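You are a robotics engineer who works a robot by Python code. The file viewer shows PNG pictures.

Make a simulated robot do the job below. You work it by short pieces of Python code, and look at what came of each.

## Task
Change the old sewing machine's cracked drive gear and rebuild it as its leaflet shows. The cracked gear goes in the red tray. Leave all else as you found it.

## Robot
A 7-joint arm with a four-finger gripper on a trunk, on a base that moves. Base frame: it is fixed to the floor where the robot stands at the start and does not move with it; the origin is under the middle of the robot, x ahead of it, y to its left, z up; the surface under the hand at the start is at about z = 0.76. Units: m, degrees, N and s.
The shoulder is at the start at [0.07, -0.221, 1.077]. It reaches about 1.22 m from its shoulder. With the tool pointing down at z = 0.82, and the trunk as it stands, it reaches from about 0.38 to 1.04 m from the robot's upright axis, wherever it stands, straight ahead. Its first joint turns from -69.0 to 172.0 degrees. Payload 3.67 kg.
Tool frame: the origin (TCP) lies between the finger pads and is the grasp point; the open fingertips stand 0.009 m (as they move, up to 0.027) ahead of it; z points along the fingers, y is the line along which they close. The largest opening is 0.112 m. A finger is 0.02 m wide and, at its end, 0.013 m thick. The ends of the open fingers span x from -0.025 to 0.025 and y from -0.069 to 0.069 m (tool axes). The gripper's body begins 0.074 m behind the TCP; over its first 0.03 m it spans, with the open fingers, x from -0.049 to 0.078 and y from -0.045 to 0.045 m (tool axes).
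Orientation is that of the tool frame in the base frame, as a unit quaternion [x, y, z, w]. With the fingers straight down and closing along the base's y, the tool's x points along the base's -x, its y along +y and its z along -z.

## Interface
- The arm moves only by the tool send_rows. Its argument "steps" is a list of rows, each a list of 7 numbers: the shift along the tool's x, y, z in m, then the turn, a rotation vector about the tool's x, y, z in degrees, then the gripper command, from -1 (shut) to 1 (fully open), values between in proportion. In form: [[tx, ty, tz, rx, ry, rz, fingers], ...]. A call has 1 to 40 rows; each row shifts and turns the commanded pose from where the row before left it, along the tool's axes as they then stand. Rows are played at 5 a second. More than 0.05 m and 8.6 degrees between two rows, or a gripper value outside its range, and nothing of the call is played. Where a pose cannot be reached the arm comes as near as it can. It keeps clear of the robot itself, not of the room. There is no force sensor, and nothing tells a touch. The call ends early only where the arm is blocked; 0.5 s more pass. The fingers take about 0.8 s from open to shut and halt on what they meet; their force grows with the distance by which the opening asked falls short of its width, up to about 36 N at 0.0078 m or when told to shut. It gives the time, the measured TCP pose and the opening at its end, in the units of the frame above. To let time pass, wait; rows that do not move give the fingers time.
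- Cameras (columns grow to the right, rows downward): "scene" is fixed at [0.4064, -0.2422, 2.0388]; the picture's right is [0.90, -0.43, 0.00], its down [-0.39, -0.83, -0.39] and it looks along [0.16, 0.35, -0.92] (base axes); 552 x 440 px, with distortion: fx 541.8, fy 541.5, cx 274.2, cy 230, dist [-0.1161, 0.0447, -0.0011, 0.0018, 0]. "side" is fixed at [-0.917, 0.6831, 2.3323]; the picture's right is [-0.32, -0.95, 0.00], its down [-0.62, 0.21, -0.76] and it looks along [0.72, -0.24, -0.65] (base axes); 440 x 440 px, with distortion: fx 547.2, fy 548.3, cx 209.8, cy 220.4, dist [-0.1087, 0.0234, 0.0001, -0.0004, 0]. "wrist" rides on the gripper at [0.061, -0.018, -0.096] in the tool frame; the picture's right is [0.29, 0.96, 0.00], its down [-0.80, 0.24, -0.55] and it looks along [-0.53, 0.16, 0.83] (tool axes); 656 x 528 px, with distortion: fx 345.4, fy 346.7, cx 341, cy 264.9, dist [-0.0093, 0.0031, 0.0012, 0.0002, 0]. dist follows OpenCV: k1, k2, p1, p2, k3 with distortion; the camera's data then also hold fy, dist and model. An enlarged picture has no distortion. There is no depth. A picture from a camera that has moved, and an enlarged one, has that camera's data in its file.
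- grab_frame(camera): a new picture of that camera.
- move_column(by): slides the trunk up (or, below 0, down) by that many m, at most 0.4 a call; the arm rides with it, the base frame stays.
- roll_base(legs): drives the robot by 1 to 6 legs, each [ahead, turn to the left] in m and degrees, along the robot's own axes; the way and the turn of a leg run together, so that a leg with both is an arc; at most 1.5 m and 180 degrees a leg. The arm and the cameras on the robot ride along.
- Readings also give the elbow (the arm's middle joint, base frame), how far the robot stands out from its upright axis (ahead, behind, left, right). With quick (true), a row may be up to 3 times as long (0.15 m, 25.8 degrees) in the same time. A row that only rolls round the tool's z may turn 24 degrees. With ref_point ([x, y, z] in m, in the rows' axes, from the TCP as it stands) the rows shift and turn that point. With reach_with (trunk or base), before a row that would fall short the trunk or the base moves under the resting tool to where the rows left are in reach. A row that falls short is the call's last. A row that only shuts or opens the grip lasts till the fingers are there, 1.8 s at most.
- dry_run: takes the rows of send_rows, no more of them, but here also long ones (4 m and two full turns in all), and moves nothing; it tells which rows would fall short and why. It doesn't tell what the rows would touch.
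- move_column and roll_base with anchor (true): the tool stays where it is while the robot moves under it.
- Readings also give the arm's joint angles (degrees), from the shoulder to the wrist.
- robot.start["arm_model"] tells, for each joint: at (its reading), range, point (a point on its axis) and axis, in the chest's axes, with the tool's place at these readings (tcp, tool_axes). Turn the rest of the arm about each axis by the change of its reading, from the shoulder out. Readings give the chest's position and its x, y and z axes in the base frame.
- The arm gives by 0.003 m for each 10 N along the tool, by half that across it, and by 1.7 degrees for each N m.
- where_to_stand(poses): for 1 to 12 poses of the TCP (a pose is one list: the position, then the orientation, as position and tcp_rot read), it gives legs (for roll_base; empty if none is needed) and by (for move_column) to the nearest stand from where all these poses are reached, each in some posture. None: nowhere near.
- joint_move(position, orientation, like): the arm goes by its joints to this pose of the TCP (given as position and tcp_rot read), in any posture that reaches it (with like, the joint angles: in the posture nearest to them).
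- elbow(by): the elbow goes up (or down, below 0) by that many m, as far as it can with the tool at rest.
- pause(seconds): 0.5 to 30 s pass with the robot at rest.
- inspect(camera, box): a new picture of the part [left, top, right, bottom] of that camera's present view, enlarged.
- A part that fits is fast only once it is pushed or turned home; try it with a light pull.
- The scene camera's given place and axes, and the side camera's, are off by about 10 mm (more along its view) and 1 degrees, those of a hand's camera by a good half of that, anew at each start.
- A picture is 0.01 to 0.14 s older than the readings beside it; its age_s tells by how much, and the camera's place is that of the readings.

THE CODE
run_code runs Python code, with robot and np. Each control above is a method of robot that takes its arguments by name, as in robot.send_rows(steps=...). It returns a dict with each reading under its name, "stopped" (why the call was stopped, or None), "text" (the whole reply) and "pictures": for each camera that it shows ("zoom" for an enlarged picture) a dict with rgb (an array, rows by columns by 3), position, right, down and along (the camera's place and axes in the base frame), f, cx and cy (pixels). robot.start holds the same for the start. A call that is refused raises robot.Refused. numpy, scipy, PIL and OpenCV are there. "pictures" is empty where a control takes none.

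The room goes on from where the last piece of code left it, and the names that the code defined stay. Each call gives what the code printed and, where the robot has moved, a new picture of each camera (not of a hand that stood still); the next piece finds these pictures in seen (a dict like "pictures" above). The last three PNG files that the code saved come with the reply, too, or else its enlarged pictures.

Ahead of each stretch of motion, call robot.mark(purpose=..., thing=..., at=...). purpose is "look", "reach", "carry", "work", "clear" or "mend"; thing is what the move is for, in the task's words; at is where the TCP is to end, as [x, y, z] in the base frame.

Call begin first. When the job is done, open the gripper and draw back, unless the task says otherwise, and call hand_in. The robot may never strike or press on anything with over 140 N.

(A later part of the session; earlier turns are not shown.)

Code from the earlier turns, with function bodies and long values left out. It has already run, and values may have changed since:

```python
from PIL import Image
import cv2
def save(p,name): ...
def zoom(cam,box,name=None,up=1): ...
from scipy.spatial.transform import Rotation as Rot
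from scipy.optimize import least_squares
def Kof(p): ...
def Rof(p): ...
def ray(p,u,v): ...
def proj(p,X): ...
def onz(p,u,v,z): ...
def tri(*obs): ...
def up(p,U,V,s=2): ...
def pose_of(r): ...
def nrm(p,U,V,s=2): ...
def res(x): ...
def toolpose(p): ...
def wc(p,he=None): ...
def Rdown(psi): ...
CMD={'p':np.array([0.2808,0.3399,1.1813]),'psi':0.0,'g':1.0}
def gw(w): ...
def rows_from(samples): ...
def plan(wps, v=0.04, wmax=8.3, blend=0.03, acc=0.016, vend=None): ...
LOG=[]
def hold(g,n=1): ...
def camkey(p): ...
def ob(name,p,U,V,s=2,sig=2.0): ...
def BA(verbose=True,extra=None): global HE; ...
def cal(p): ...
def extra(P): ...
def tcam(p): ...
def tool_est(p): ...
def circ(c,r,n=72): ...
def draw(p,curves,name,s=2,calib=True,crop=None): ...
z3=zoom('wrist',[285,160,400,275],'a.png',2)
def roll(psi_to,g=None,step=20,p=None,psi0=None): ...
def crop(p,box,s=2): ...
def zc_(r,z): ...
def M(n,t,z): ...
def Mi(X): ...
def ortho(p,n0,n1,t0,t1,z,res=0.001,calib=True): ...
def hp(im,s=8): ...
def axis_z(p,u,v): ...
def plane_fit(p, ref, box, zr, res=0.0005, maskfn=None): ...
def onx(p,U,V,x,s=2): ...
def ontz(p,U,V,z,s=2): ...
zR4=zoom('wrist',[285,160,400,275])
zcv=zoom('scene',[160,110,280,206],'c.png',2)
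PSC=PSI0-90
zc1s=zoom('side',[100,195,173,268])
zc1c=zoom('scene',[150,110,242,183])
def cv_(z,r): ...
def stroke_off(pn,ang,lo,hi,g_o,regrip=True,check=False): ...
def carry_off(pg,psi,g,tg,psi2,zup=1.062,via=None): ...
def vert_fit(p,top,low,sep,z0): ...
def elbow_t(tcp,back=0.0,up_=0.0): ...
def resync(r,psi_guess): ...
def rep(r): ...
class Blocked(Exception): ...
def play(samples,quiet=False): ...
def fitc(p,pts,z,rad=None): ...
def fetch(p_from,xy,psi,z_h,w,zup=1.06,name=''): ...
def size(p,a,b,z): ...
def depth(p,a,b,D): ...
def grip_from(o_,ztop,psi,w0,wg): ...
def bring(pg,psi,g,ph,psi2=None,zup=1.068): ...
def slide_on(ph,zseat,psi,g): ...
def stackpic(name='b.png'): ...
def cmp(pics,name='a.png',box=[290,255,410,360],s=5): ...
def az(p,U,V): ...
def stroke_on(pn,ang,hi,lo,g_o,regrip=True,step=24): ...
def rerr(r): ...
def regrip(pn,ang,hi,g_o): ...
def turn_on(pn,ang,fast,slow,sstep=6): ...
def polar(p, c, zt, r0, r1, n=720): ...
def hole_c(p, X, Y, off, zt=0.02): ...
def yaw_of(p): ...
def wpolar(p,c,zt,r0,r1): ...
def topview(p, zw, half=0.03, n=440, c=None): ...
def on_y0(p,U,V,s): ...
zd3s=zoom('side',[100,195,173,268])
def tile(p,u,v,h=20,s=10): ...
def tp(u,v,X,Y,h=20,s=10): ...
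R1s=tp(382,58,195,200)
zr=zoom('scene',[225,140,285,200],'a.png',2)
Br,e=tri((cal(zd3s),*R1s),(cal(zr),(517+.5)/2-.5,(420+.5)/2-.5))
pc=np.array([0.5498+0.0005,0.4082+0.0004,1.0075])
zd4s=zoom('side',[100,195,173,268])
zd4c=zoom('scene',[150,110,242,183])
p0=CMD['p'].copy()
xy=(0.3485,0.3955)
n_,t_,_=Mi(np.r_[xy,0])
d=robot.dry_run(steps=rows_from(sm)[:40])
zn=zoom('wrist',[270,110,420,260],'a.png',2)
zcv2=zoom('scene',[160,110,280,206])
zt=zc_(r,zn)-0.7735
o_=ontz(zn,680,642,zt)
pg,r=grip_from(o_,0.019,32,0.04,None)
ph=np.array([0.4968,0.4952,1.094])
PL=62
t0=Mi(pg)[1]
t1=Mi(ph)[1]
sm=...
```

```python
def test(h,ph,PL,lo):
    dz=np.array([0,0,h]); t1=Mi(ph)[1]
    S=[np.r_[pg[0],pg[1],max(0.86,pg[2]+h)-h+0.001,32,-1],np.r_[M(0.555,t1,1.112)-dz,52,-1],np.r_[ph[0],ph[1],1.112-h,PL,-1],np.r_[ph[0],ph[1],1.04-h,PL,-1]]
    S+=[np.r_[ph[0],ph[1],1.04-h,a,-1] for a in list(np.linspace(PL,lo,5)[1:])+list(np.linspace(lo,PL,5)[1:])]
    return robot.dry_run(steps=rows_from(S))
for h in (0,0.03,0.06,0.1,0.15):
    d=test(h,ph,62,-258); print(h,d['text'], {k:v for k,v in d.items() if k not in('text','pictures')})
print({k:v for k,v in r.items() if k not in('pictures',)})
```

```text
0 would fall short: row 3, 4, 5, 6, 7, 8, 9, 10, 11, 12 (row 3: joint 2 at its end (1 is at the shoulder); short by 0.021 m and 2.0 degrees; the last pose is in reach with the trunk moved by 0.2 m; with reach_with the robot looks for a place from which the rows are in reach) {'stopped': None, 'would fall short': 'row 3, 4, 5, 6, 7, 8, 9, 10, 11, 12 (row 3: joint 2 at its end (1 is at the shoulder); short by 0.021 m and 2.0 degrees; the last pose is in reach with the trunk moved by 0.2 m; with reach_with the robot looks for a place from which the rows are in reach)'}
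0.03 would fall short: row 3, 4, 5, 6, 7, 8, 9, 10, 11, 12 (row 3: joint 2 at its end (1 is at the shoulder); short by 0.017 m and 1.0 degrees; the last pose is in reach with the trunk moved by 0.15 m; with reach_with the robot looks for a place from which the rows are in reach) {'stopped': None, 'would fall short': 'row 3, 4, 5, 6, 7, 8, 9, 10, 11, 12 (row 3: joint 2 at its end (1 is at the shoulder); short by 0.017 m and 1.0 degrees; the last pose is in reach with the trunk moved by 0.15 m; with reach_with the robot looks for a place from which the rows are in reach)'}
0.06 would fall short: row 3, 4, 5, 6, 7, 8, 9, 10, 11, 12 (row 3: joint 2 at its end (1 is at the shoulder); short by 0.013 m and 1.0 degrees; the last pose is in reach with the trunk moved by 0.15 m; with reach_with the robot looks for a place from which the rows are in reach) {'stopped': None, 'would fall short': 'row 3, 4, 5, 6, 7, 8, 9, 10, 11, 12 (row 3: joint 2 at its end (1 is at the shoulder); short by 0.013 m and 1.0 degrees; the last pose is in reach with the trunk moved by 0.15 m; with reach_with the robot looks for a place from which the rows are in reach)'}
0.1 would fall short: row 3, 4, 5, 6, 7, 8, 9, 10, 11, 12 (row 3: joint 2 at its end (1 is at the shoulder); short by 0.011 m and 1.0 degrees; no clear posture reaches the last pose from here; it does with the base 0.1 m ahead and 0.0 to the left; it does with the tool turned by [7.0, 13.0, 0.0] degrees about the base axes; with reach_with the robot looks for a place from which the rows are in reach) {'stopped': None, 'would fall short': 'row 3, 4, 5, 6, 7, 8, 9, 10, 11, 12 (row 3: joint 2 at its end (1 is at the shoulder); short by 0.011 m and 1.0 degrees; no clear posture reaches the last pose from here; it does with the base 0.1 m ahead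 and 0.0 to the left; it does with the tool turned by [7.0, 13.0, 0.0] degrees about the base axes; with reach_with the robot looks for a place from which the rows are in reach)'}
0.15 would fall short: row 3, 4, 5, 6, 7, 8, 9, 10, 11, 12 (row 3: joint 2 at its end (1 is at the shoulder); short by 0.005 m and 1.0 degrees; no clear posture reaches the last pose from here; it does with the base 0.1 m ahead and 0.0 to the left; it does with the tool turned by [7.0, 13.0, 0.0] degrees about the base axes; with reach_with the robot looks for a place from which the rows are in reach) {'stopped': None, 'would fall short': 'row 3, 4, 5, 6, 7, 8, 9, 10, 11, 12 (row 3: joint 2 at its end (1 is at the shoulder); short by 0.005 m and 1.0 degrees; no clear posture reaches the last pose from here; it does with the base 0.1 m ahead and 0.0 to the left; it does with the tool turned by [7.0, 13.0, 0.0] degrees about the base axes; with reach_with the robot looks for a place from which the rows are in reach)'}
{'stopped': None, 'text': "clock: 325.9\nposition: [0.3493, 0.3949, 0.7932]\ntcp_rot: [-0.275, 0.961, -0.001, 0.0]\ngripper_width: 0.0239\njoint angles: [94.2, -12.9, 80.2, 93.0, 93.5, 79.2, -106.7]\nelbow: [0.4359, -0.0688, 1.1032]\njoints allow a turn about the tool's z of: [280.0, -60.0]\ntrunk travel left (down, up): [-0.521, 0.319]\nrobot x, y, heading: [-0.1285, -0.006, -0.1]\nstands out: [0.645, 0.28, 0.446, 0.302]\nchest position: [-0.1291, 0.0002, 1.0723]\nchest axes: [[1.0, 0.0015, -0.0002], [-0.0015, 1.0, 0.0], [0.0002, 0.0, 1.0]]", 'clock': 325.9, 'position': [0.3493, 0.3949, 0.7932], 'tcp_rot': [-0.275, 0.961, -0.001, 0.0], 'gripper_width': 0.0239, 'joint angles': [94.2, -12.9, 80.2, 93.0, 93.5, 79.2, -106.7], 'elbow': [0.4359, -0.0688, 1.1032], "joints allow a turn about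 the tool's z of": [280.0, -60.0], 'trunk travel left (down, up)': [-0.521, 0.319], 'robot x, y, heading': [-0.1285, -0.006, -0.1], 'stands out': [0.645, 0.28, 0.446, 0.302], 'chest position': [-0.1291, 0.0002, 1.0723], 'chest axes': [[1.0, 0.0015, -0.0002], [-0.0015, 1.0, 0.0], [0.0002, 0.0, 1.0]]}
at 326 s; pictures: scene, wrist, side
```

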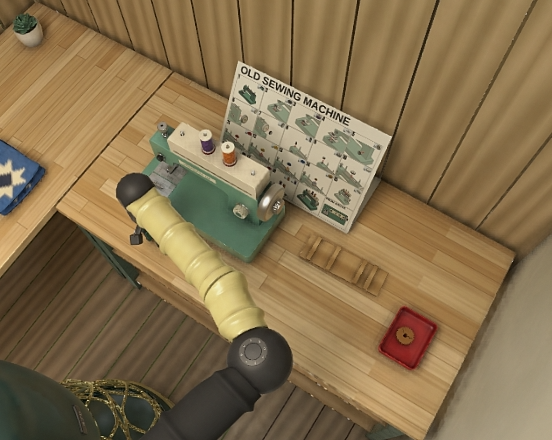

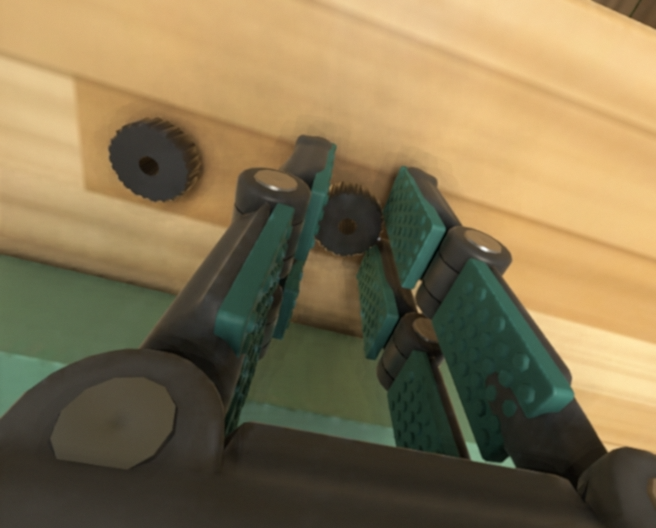

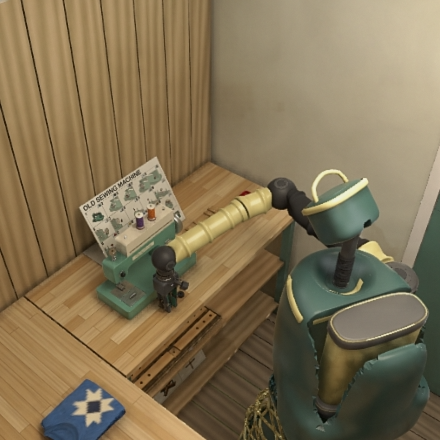

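```python
for L in LOG:
    if L[0]<112: print(L[0],np.round(L[1],3),round(L[2]),L[3]['joint angles'],'elbow t',round(Mi(np.array(L[3]['elbow']))[1],3)) if (L[2]>50 or L[1][2]<0.85 or L[2]<-240) else None
ph=np.array([0.4968,0.4952,1.097])
pw=ph-[0.128,0,0]
sm=plan([(pg[0],pg[1],0.87,32,-1),(*pw,PL,-1)],blend=[0.05],acc=0.012,vend=0.008)
d=robot.dry_run(steps=rows_from(sm)); print(len(sm),d['text']); assert 'every row' in d['text']
print(np.round([[*Mi(s[:3]),s[3]] for s in sm],3))
```

```text
14.3 [0.498 0.495 1.041] 73 [104.4, -23.4, 98.5, 71.5, 101.9, 96.7, -156.2] elbow t 0.257
14.7 [0.498 0.495 1.043] 73 [104.5, -23.4, 98.5, 71.6, 101.9, 96.7, -156.4] elbow t 0.257
25.5 [0.497 0.495 1.043] 73 [103.6, -23.5, 99.7, 71.6, 100.6, 97.8, -156.3] elbow t 0.26
35.0 [0.497 0.495 1.045] 73 [104.9, -23.4, 98.6, 71.4, 102.4, 96.8, -156.3] elbow t 0.261
35.3 [0.497 0.495 1.047] 73 [104.9, -23.4, 98.6, 71.3, 102.4, 96.9, -156.3] elbow t 0.26
44.6 [0.497 0.495 1.047] 73 [105.6, -23.2, 98.1, 71.5, 103.2, 96.1, -156.5] elbow t 0.258
53.6 [0.497 0.495 1.048] 80 [105.3, -23.3, 99.1, 71.3, 102.3, 97.0, -163.4] elbow t 0.259
59.0 [0.349 0.395 0.791] -85 [112.4, -21.8, 71.1, 103.1, 106.5, 59.7, 22.2] elbow t 0.266
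59.6 [0.349 0.395 0.787] -85 [109.4, -21.0, 72.6, 103.2, 103.5, 62.8, 23.3] elbow t 0.279
60.3 [0.349 0.395 0.791] -85 [109.3, -21.0, 72.7, 103.1, 103.7, 63.0, 23.1] elbow t 0.281
65.7 [0.602 0.327 1.062] -260 [136.4, -9.9, 61.8, 84.2, 144.1, 68.7, 151.2] elbow t 0.315
67.4 [0.602 0.328 1.039] -270 [137.0, -11.2, 59.2, 85.2, 145.9, 65.6, 160.0] elbow t 0.303
71.0 [0.602 0.328 1.039] 55 [103.4, -3.8, 96.5, 85.3, 103.0, 96.3, -144.4] elbow t 0.43
78.7 [0.602 0.328 1.039] 55 [103.2, -4.0, 96.6, 85.1, 102.9, 96.6, -144.2] elbow t 0.43
86.3 [0.602 0.328 1.039] 55 [103.2, -3.9, 96.8, 85.1, 102.9, 96.7, -144.3] elbow t 0.431
94.0 [0.602 0.328 1.039] 55 [102.7, -3.9, 97.3, 85.3, 102.2, 97.1, -144.0] elbow t 0.43
104.6 [0.386 0.336 0.788] -58 [100.6, -11.3, 75.8, 108.6, 95.2, 71.5, -3.9] elbow t 0.375
105.2 [0.386 0.336 0.788] -58 [100.6, -11.3, 75.8, 108.7, 95.2, 71.5, -3.9] elbow t 0.375
12 every row is in reach
[[ 0.504 -0.151  0.8   32.   ]
 [ 0.504 -0.151  0.82  32.   ]
 [ 0.505 -0.152  0.852 32.367]
 [ 0.511 -0.158  0.891 34.983]
 [ 0.522 -0.169  0.927 39.572]
 [ 0.533 -0.181  0.963 44.344]
 [ 0.545 -0.193  1.    49.116]
 [ 0.555 -0.204  1.033 53.601]
 [ 0.564 -0.212  1.06  57.133]
 [ 0.57  -0.219  1.08  59.709]
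 [ 0.574 -0.223  1.092 61.332]
 [ 0.575 -0.224  1.097 62.   ]]
at 326 s; pictures: scene, wrist, side
```

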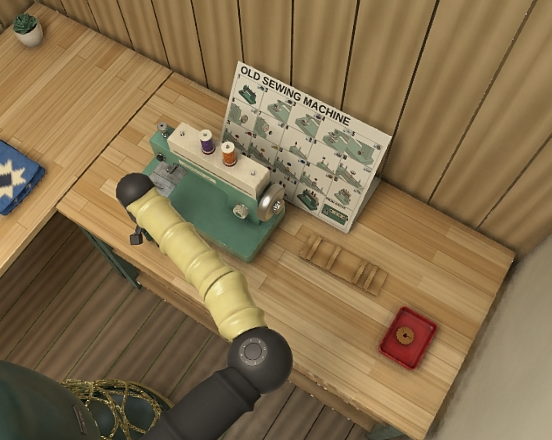

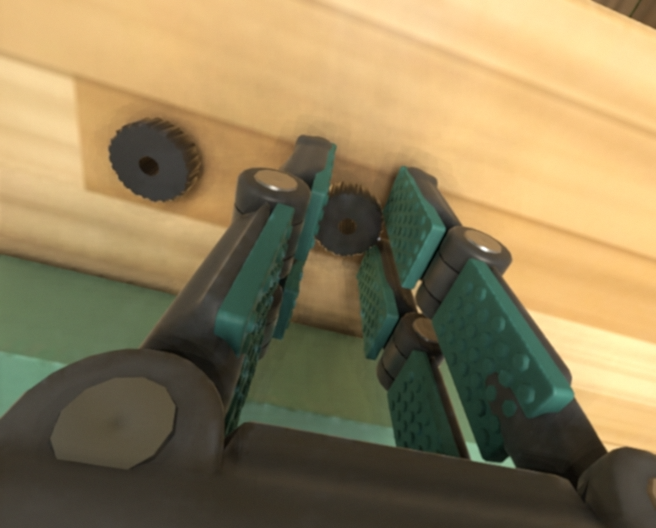

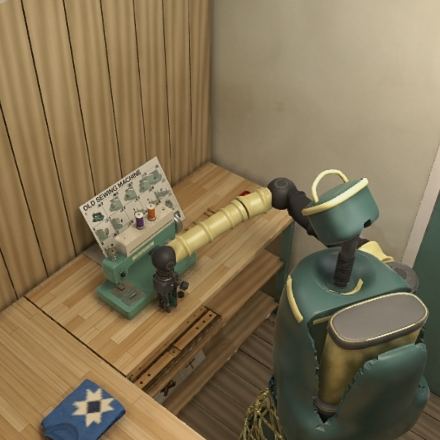

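```python
b0=np.array([-0.1285,-0.006]); h0=-0.1; leg=(0.10,8.0)
def R2(a): a=np.radians(a); return np.array([[np.cos(a),-np.sin(a)],[np.sin(a),np.cos(a)]])
a_=np.radians(leg[1]); b1=b0+R2(h0)@np.array([np.sin(a_),1-np.cos(a_)])*leg[0]/a_
def before(p): return np.r_[b0+R2(-leg[1])@(np.array(p[:2])-b1),p[2]]
PL=68; pw=before(ph); print(b1,pw,Mi(pw))
sm=plan([(pg[0],pg[1],0.87,32,-1),(*M(0.56,-0.125,1.06),PL-leg[1]-4,-1),(*pw,PL-leg[1],-1)],blend=[0.05,0.04],acc=0.012,vend=0.008)
print(np.round([[*Mi(s[:3]),s[3]] for s in sm],3))
lowp=before([ph[0],ph[1],1.04])
S=list(sm)+[np.r_[lowp,a-leg[1],-1] for a in list(np.linspace(PL,-252,5))+list(np.linspace(-252,PL,5)[1:])]
print(robot.dry_run(steps=rows_from(S))['text'])
S=list(sm)+[np.r_[before([0.3853,0.3345,0.9]),32-8,-1],np.r_[before([0.3853,0.3345,0.79]),32-8,-1],np.r_[before([0.45,0.3,1.1]),40-8,-1],np.r_[before([0.6021,0.3276,1.11]),52-8,-1]]+[np.r_[before([0.6021,0.3276,1.04]),a-8,-1] for a in np.linspace(52,-268,5)]
print(robot.dry_run(steps=rows_from(S))['text'])
```

```text
[-0.0288  0.0008] [0.4608 0.4104 1.097 ] [ 0.6083 -0.1037  1.097 ]
[[ 0.504 -0.151  0.8   32.   ]
 [ 0.504 -0.151  0.818 32.   ]
 [ 0.504 -0.15   0.848 32.231]
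 [ 0.509 -0.148  0.884 34.286]
 [ 0.518 -0.144  0.92  38.287]
 [ 0.529 -0.139  0.955 42.706]
 [ 0.539 -0.134  0.99  47.126]
 [ 0.55  -0.13   1.025 51.545]
 [ 0.563 -0.124  1.056 55.395]
 [ 0.58  -0.116  1.075 57.654]
 [ 0.595 -0.11   1.087 58.904]
 [ 0.604 -0.105  1.094 59.68 ]
 [ 0.608 -0.104  1.097 60.   ]]
every row is in reach
every row is in reach
at 326 s; pictures: scene, wrist, side
```

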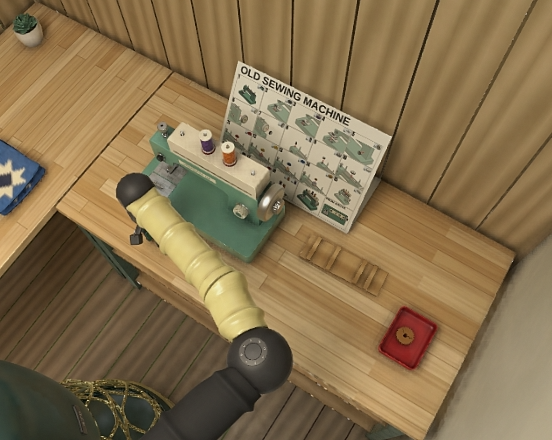

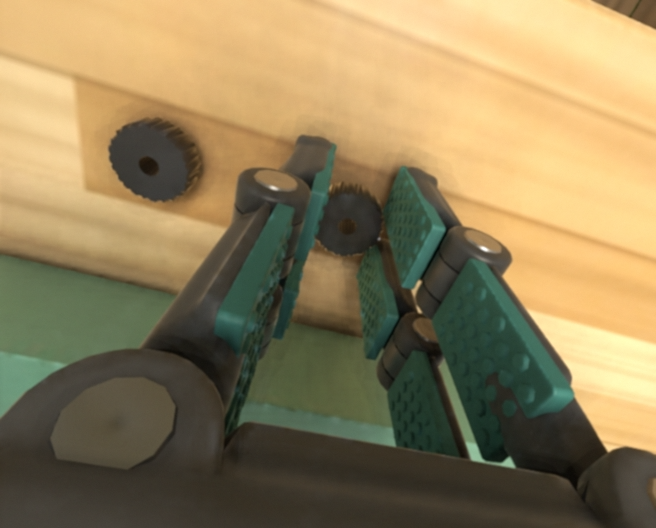

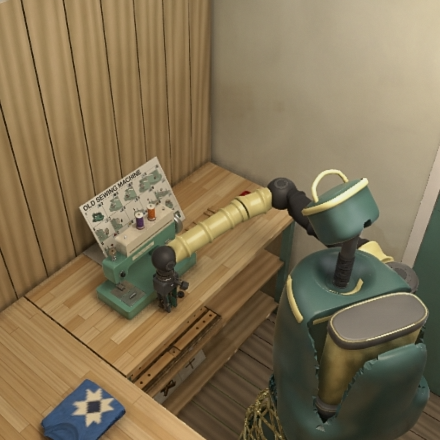

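```python
robot.mark(purpose='carry',thing='left black nut',at=[0.4973,0.4955,1.044])
r0=play(sm)
r=robot.roll_base(legs=[[leg[0],leg[1]]]); print(r['text'])
resync(r,PL)
zL1=zoom('wrist',[270,110,420,260],'a.png',2); WL1=robot.grab_frame(camera='wrist')['pictures']['wrist']; rL1=r
Image.fromarray(crop(WL1,[0,0,656,528],2)).save('c.png')
```

```text
t 328.8 pos [0.4611 0.409  1.0976] err mm [ 0.3 -1.4  0.6] psi 60.0 roterr [ 0.31 -0.08 -0.25] w 0.0239 q [108.0, -13.5, 98.4, 72.0, 105.6, 98.7, -151.8] elbow t 0.271
clock: 330.5
position: [0.4963, 0.4951, 1.0977]
tcp_rot: [-0.56, 0.829, 0.001, 0.004]
gripper_width: 0.0239
joint angles: [108.1, -13.5, 98.3, 72.1, 105.4, 98.7, -151.7]
elbow: [0.5161, 0.0209, 1.2333]
trunk travel left (down, up): [-0.524, 0.316]
robot x, y, heading: [-0.0318, 0.0048, 7.9]
stands out: [0.652, 0.28, 0.457, 0.302]
chest position: [-0.0305, 0.0068, 1.0761]
chest axes: [[0.9897, 0.1433, 0.0], [-0.1433, 0.9897, 0.0001], [0.0001, -0.0001, 1.0]]
resync [0.4963 0.4951 1.0977] 68.07904867092347 [ 0.3512 -0.3158  0.079 ]
at 330 s; pictures: scene, wrist, side, a.png, c.png
```

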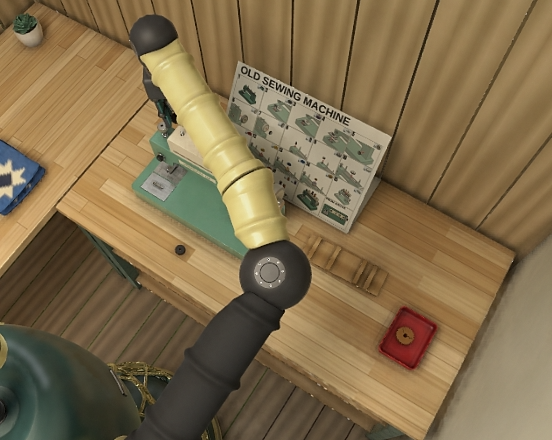

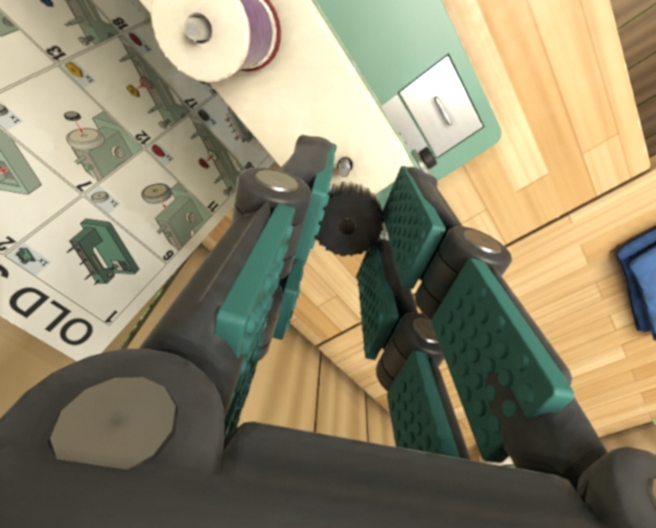

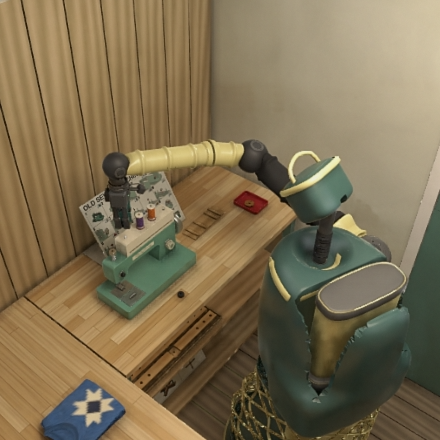

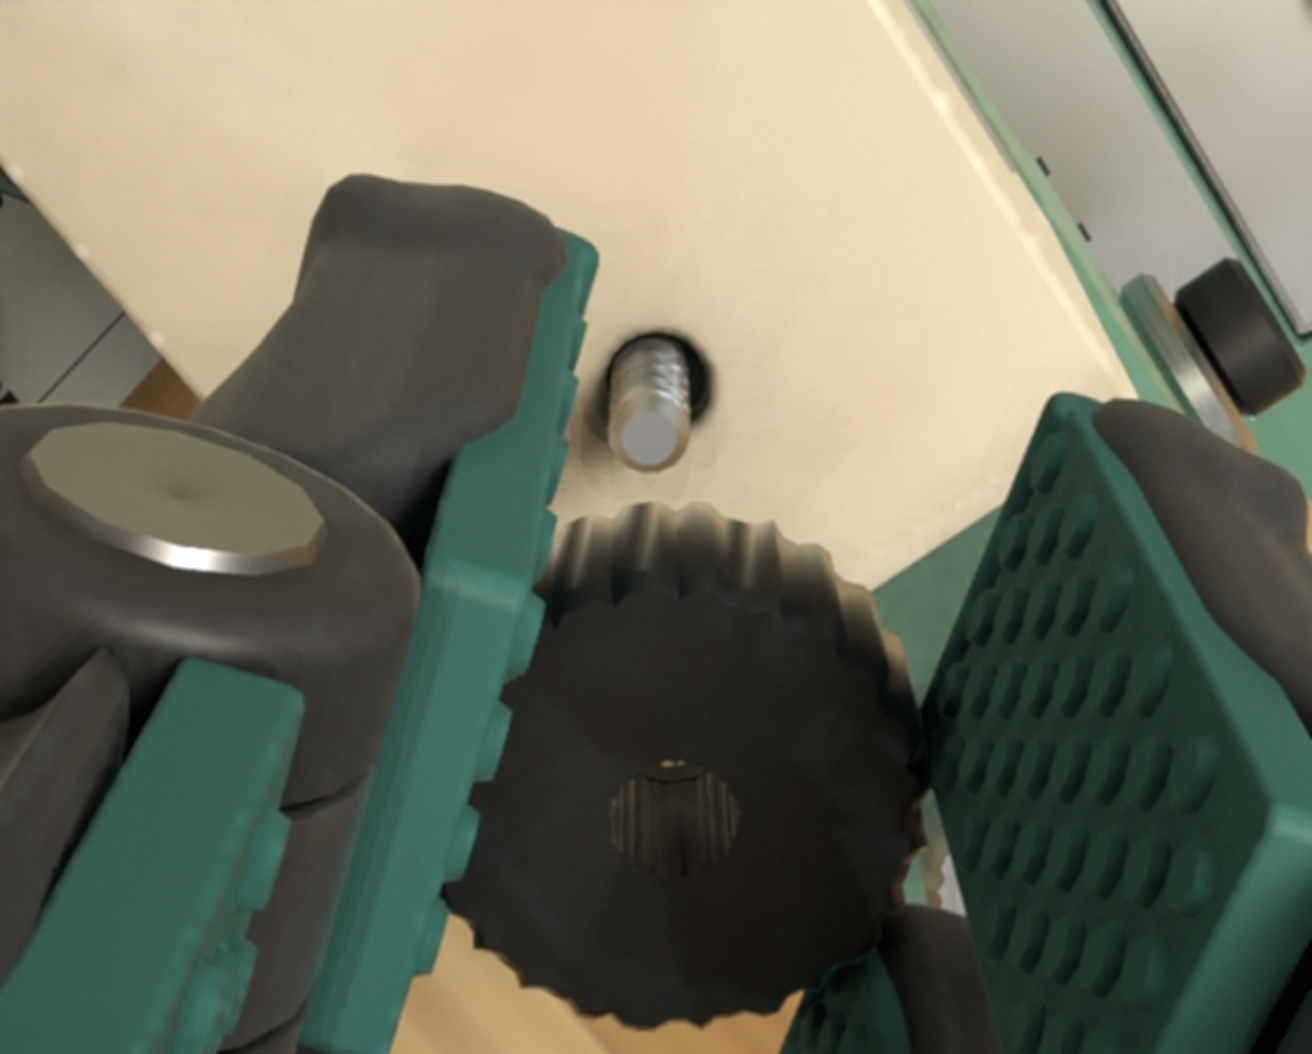

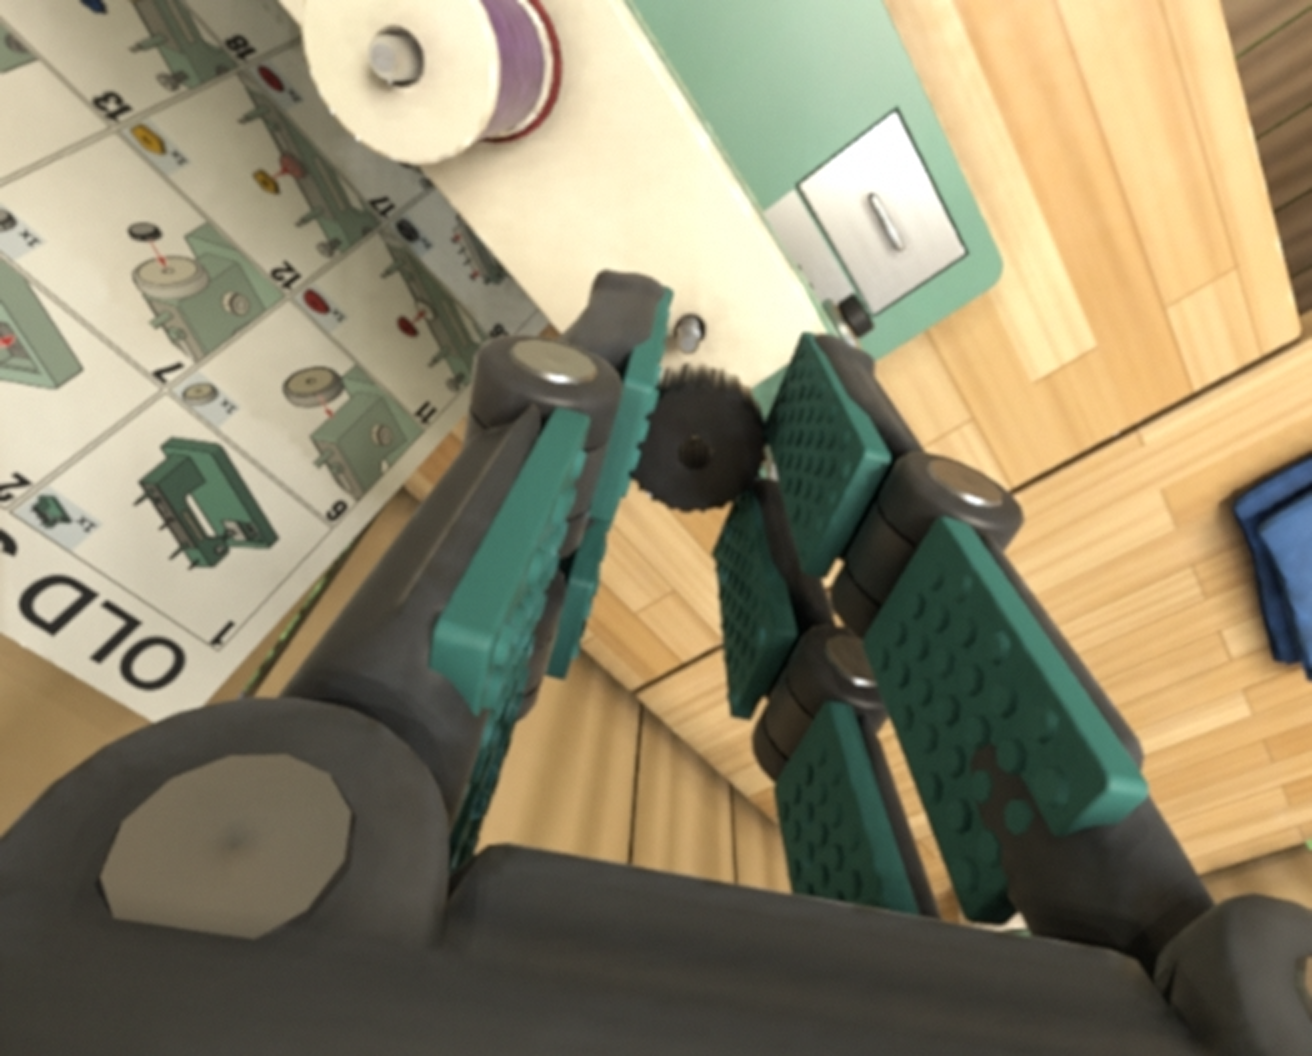

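```python
zT=zc_(rL1,zL1); print(zT)
st=ontz(zL1,649,436,zT-1.0205); hl=ontz(zL1,674.5,819,0.0192); print('stud',st,'hole',hl,ontz(zL1,674.5,819,0.020))
def dia(p,a,b,z): return np.linalg.norm(ontz(p,*a,z)-ontz(p,*b,z))
print('stud dia',dia(zL1,(608,425),(691,425),zT-1.0195))
dxy=np.r_[st[:2]-hl[:2],0]; dW=Rdown(CMD['psi'])@dxy; print(dW)
pl=CMD['p']+dW; pl[2]=CMD['p'][2]-(zT-1.0555); print(pl)
PL=CMD['psi']
r=play(plan([(pl[0],pl[1],1.08,PL,-1),(*pl,PL,-1)],v=0.015,acc=0.007,blend=0.01,vend=0.004))
zL2=zoom('wrist',[270,110,420,260],'a.png',2); WL2=robot.grab_frame(camera='wrist')['pictures']['wrist']; rL2=r
Image.fromarray(crop(WL2,[0,0,656,528],2)).save('c.png')
u,v=proj(cal(seen['side']),[0.4973,0.4955,1.025]); print(u,v)
zsL=zoom('side',[int(u)-14,int(v)-14,int(u)+14,int(v)+14])
u,v=proj(cal(seen['scene']),[0.4973,0.4955,1.025]); print(u,v)
zcL=zoom('scene',[int(u)-20,int(v)-16,int(u)+20,int(v)+16])
Image.fromarray(np.hstack([crop(zcL,[0,0,552,440],2),crop(zsL,[0,0,440,440],2)])).save('b.png')
```

```text
1.098511864068389
stud [-0.0002 -0.0012  0.078 ] hole [ 0.0004 -0.0001  0.0192] [-0.    0.    0.02]
stud dia 0.005946413260704862
[0.0012 0.0001 0.    ]
[0.4975 0.4952 1.0547]
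t 332.1 pos [0.4975 0.4946 1.0532] err mm [-0.  -0.6 -1.5] psi 68.1 roterr [ 0.29 -0.22 -0.09] w 0.0239 q [105.6, -13.0, 96.2, 74.3, 103.8, 96.2, -150.9] elbow t 0.26
124.87811937625389 234.53502122768302
181.2358081137532 130.35895249364782
at 332 s; pictures: scene, wrist, side, a.png, c.png, b.png
```

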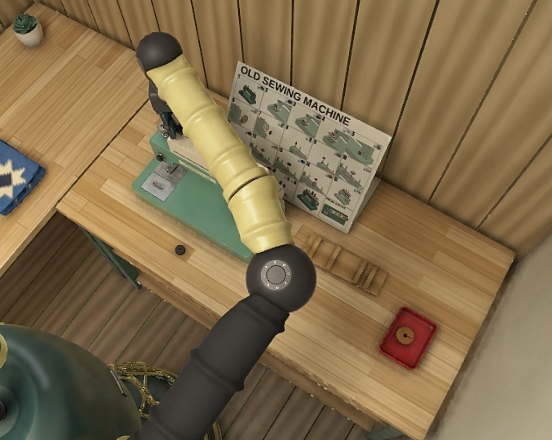

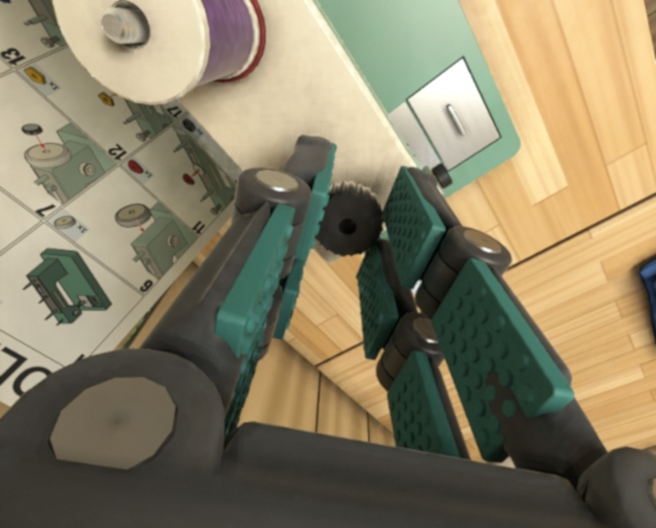

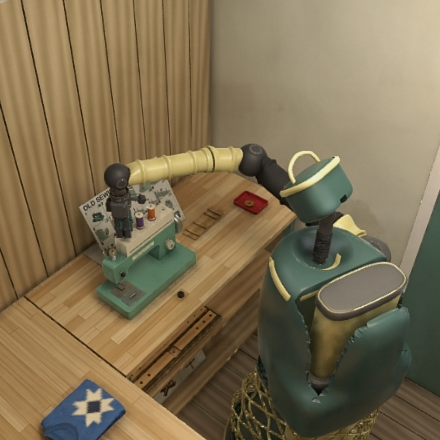

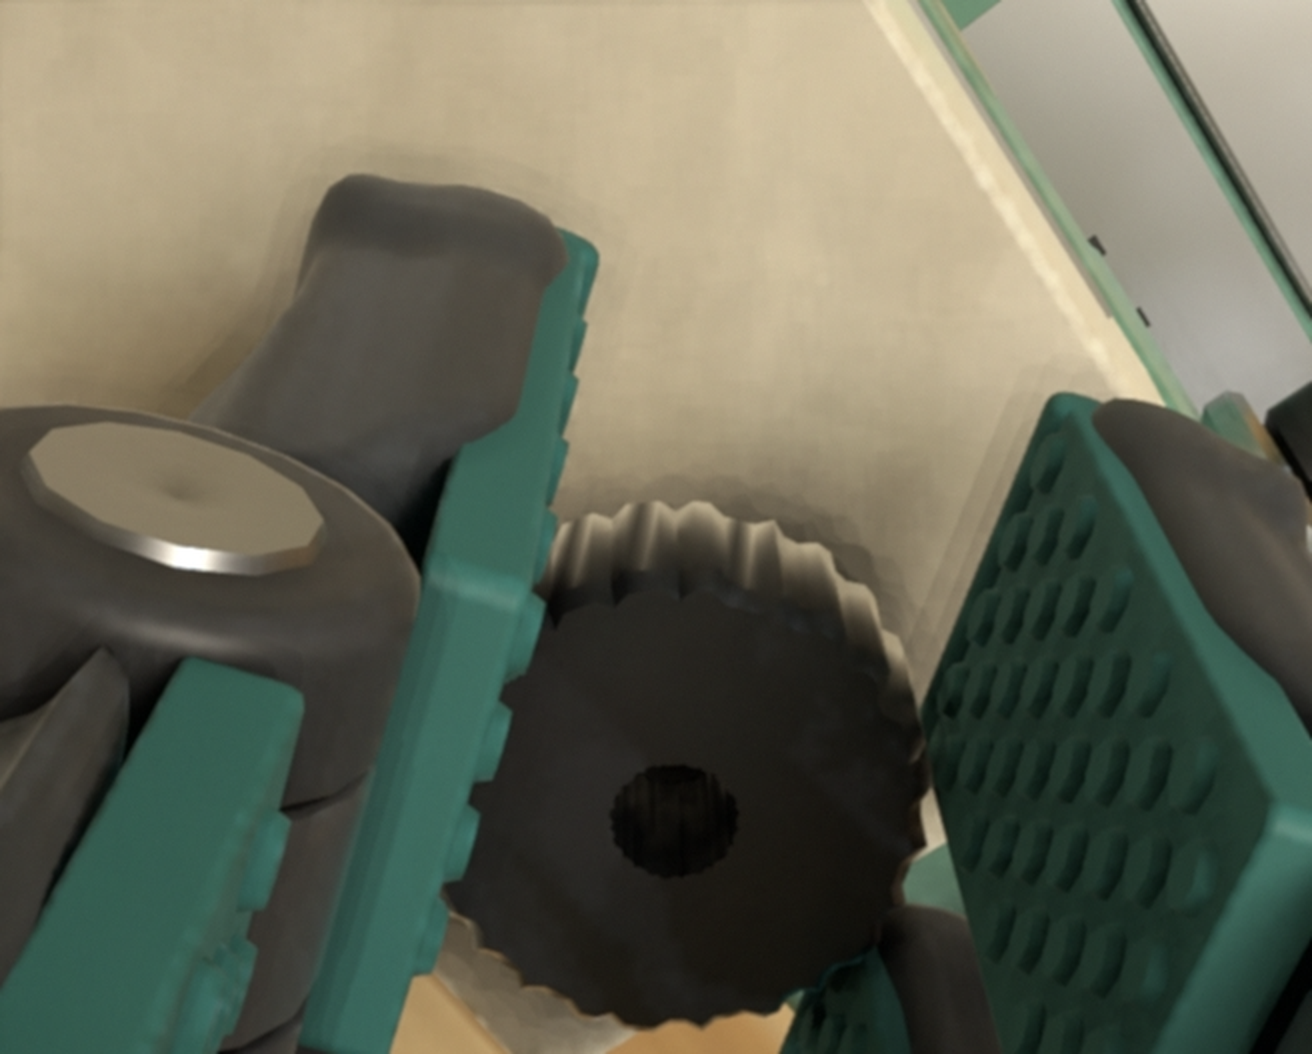

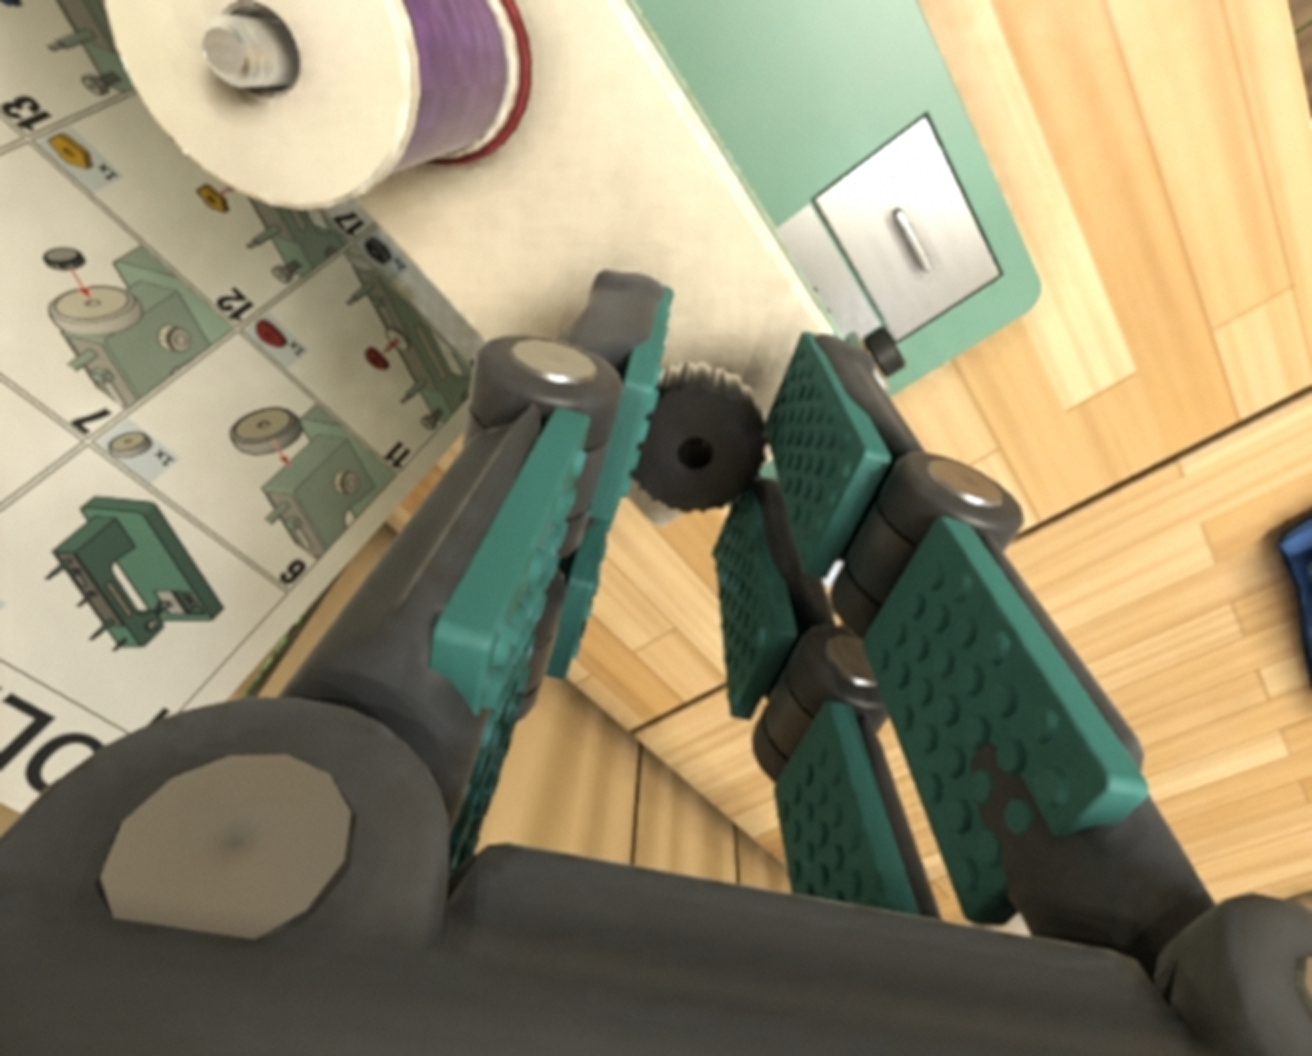

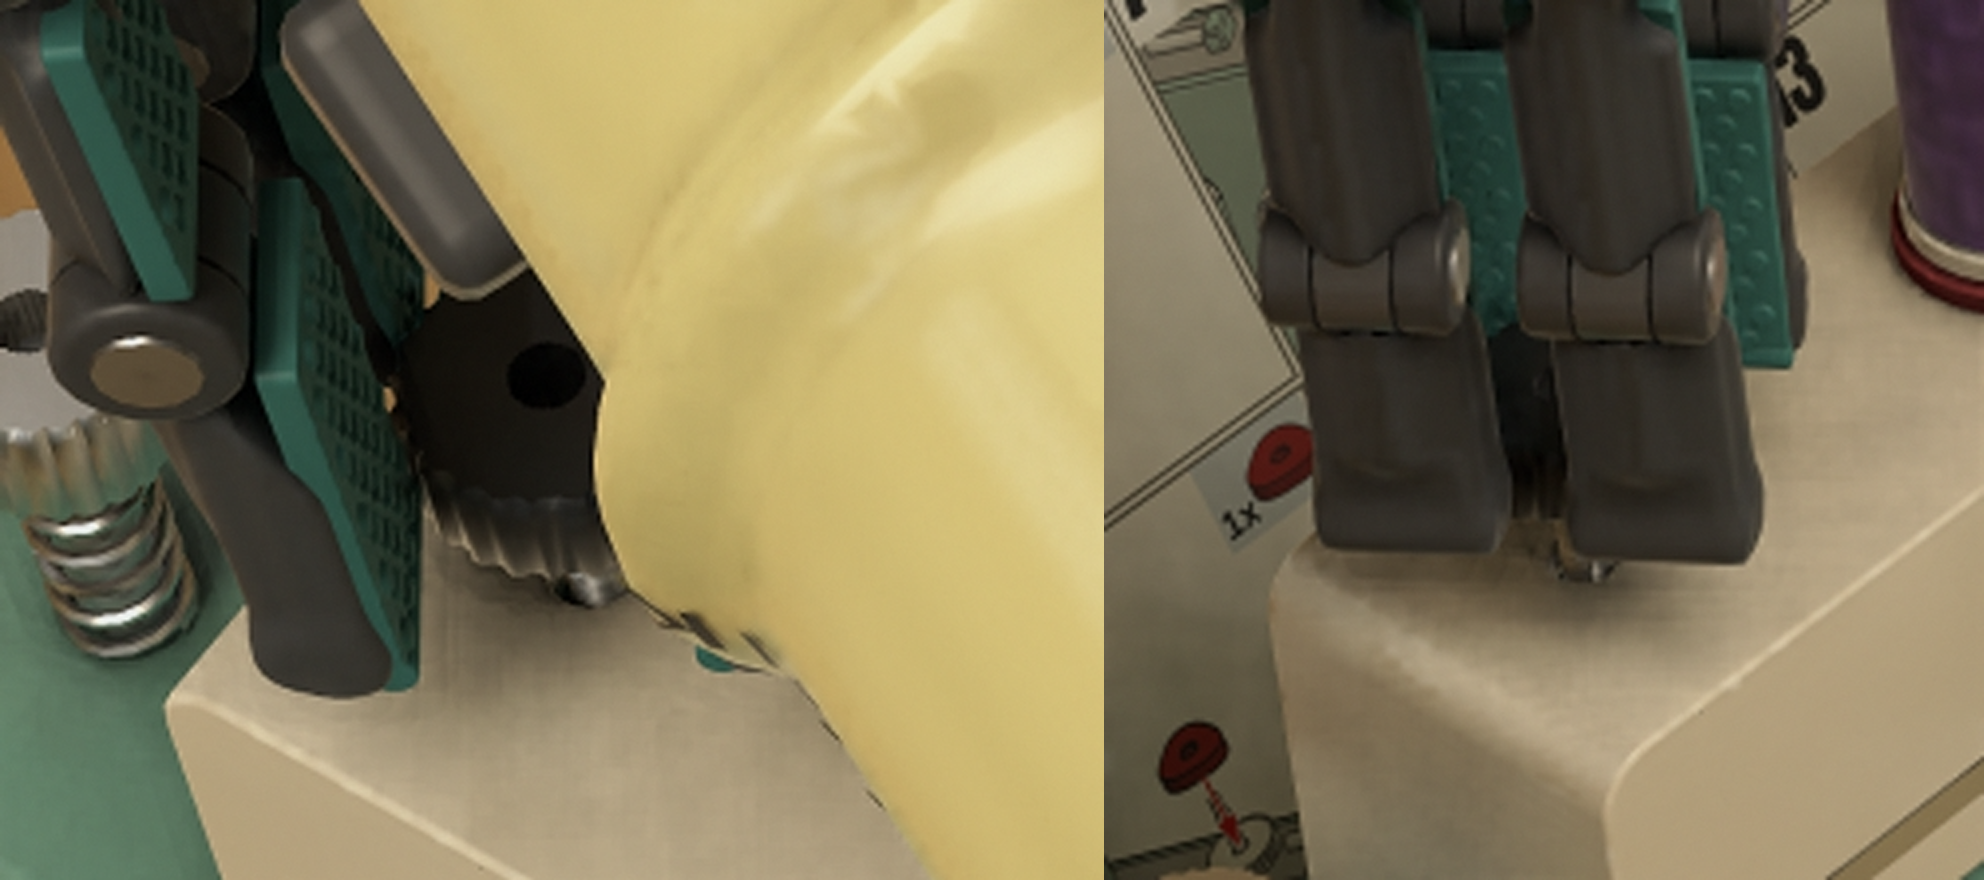

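```python
def gray(p): return cv2.cvtColor(np.asarray(p['rgb']).astype(np.uint8),cv2.COLOR_RGB2GRAY)
def rays(p,uv):
    c=tcam(p); xy=cv2.undistortPoints(np.array(uv,float).reshape(-1,1,2),Kof(c),np.array(c.get('dist',[0]*5),float))[:,0]
    d=np.c_[xy,np.ones(len(xy))]@Rof(c); return np.array(c['position']),d/np.linalg.norm(d,axis=1)[:,None]
def matches(A,B):
    sf=cv2.SIFT_create(contrastThreshold=0.01); ga=cv2.resize(gray(A),None,fx=2,fy=2,interpolation=cv2.INTER_CUBIC); gb=cv2.resize(gray(B),None,fx=2,fy=2,interpolation=cv2.INTER_CUBIC)
    ka,da=sf.detectAndCompute(ga,None); kb,db=sf.detectAndCompute(gb,None)
    m=[a for a,b in cv2.BFMatcher().knnMatch(da,db,k=2) if a.distance<0.7*b.distance]
    a=np.array([ka[x.queryIdx].pt for x in m]); b=np.array([kb[x.trainIdx].pt for x in m])
    k=np.linalg.norm(a-b,axis=1)>3
    return (a[k]+.5)/2-.5,(b[k]+.5)/2-.5
ma,mb=matches(WL1,WL2); print(len(ma))
def edge_pts(p,poly,s=2,hw=3,n=12):
    # sub-pixel edge points near a polyline given in s-times pixels
    from scipy.ndimage import map_coordinates,gaussian_filter
    im=np.asarray(p['rgb']).astype(float); out=[]
    P=(np.array(poly,float)+.5)/s-.5
    for A,B in zip(P[:-1],P[1:]):
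        d=(B-A)/np.linalg.norm(B-A); nn=np.array([-d[1],d[0]])
        for t in np.linspace(0.05,0.95,n):
            c=A+(B-A)*t; ss=np.linspace(-hw,hw,61)
            pr=np.stack([np.mean([map_coordinates(im[:,:,k],[(c[1]+ss*nn[1]+e*d[1]),(c[0]+ss*nn[0]+e*d[0])],order=3,mode='nearest') for e in(-1,0,1)],0) for k in range(3)],1)
            g=np.linalg.norm(np.gradient(pr,axis=0),axis=1); out.append(c+ss[np.argmax(g)]*nn)
    return np.array(out)
fA=edge_pts(WL1,[(545,12),(558,45),(560,75),(548,110),(522,133),(497,140)],n=4,hw=2.5)
fB=edge_pts(WL2,[(516,8),(527,40),(530,70),(522,110),(495,150),(462,163)],n=4,hw=2.5)
bA=edge_pts(WL1,[(440,193),(548,318)]); bB=edge_pts(WL2,[(365,212),(474,334)])
im=np.hstack([crop(WL1,[150,0,440,200],3),crop(WL2,[150,0,440,200],3)]).copy()
for k,Ps in enumerate(([fA,bA],[fB,bB])):
    for P in Ps:
        for q in P: cv2.circle(im,(int((q[0]-150+.5)*3+k*870),int((q[1]+.5)*3)),2,(0,0,255),-1)
Image.fromarray(im).save('a.png')
```

```text
429
at 332 s; pictures: a.png
```

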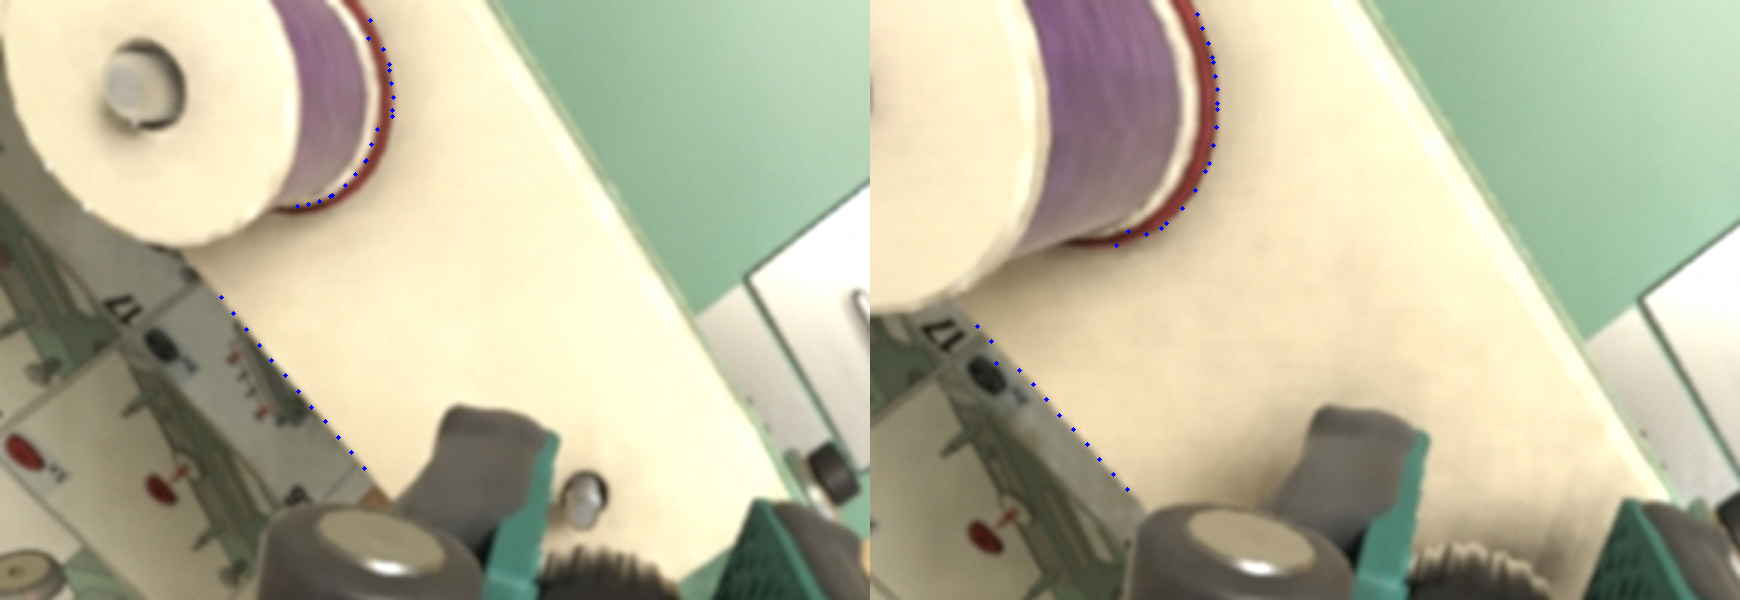

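```python
def edge_pts(p,poly,s=2,hw=3,n=12,sign=0):
    from scipy.ndimage import map_coordinates
    im=np.asarray(p['rgb']).astype(float); out=[]
    P=(np.array(poly,float)+.5)/s-.5
    for A,B in zip(P[:-1],P[1:]):
        d=(B-A)/np.linalg.norm(B-A); nn=np.array([-d[1],d[0]])
        for t in np.linspace(0.1,0.9,n):
            c=A+(B-A)*t; ss=np.linspace(-hw,hw,61)
            pr=np.stack([np.mean([map_coordinates(im[:,:,k],[(c[1]+ss*nn[1]+e*d[1]),(c[0]+ss*nn[0]+e*d[0])],order=3,mode='nearest') for e in(-1,0,1)],0) for k in range(3)],1)
            G=np.gradient(pr,axis=0)
            g=np.linalg.norm(G,axis=1) if sign==0 else sign*G.sum(1)
            out.append(c+ss[np.argmax(g)]*nn)
    return np.array(out)
fA=edge_pts(WL1,[(545,12),(558,45),(560,75),(548,110),(522,133),(497,140)],n=4,hw=2.5,sign=-1)
fB=edge_pts(WL2,[(516,8),(527,40),(530,70),(522,110),(495,150),(462,163)],n=4,hw=2.5,sign=-1)
def relpose(A,B,ma,mb,zA,dz0,circ=None,lines=[],wz=1.0):
    oa,da=rays(A,ma); ob,db=rays(B,mb)
    nA=toolpose(A)[1].T@np.array([0,0,-1.])
    def hit(o,d): return o+d*((zA-o@nA)/(d@nA))[:,None]
    def f(x):
        R=Rot.from_rotvec(x[:3]).as_matrix(); t=x[3:6]   # B -> A
        o2=R@ob+t; d2=db@R.T; b=o2-oa; nrm=np.cross(b,da); nrm/=np.linalg.norm(nrm,axis=1)[:,None]
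        res=[(nrm*d2).sum(1)*345/0.3,[(t[2]-dz0)/0.0008*wz]]
        if circ:
            Pa=hit(*rays(A,circ[0])); o_,d_=rays(B,circ[1]); Pb=hit(R@o_+t,d_@R.T)
            res.append((np.linalg.norm(np.vstack([Pa,Pb])[:,:2]-x[6:8],axis=1)-x[8])/0.00012)
        for la,lb in lines:
            Pa=hit(*rays(A,la))[:,:2]; o_,d_=rays(B,lb); Pb=hit(R@o_+t,d_@R.T)[:,:2]
            c=Pa.mean(0); nn=np.linalg.svd(Pa-c)[2][1]; res.append((Pb-c)@nn/0.00012)
        return np.concatenate(res)
    x0=np.r_[0,0,0,0,0,dz0]
    if circ: x0=np.r_[x0,hit(*rays(A,circ[0]))[:,:2].mean(0)*[1,1.2],0.016]
    s_=least_squares(f,x0,loss='cauchy',x_scale=0.001); return s_.x,s_.fun
dz0=zT-zc_(rL2,zL2); print(dz0)
for kw in ({},{'circ':(fA,fB)},{'circ':(fA,fB),'lines':[(bA,bB)]}):
    x,res=relpose(WL1,WL2,ma,mb,zT-1.0095,dz0,**kw)
    stB=Rot.from_rotvec(x[:3]).as_matrix().T@(st-x[3:6])
    print(np.round(np.degrees(x[:3]),2),np.round(x[3:]*1000,2),'stud in tool mm',np.round(stB*1000,2),np.median(abs(res[:len(ma)])),np.round(np.std(res[len(ma)+1:]),2) if kw else '')
print(hl*1000)
nutc=onz(cal(zcL),(546+.5)/2-.5,(375+.5)/2-.5,zc_(rL2,zL2)-0.0192); stc=onz(cal(zd4c),(336+.5)/1.75-.5,(231+.5)/1.75-.5,1.0205); print(nutc,stc)
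```

```text
0.04455728834858452
[-0.06 -0.01  0.03] [-0.44 -1.52 44.56] stud in tool mm [ 0.29  0.25 33.45] 0.6023440076193297 
[-0.06  0.01  0.03] [ -0.51  -1.48  42.83  43.76 -60.49  15.68] stud in tool mm [ 0.34  0.21 35.18] 0.5783211804018379 0.47
[-0.06  0.01  0.03] [ -0.51  -1.47  42.8   43.76 -60.49  15.68] stud in tool mm [ 0.34  0.2  35.21] 0.5775867557688169 1.96
[ 0.3605 -0.1262 19.2   ]
[0.498  0.4964 1.0348] [0.4975 0.4958 1.0205]
at 332 s; pictures: none, as the robot has not moved
```

```python
pnL=CMD['p']+Rdown(PL)@np.array([0,0.0002,0.0103]); print(pnL)
r=play(plan([(*pnL,PL,-1)],v=0.004,acc=0.003))
zL3=zoom('wrist',[285,160,400,275]); print(zc_(r,zL3))
def cmp(pics,name='a.png',box=[290,255,410,360],s=5,gam=1.0):
    im=np.hstack([crop(p,box,s) for p in pics]); Image.fromarray((255*(im/255.)**gam).astype(np.uint8)).save(name)
cmp([z3,zR4,zL3],gam=0.6)
Image.fromarray(crop(zL3,[0,0,656,528],2)).save('b.png')
print(r["joints allow a turn about the tool's z of"])
```

```text
[0.4973 0.4952 1.0444]
t 333.1 pos [0.4978 0.4955 1.0437] err mm [ 0.5  0.3 -0.7] psi 68.1 roterr [ 0.29 -0.22 -0.09] w 0.0239 q [105.0, -12.9, 95.7, 74.9, 103.4, 95.6, -150.6] elbow t 0.263
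1.0444319436558924
[300.0, -20.0]
at 333 s; pictures: scene, wrist, side, a.png, b.png
```

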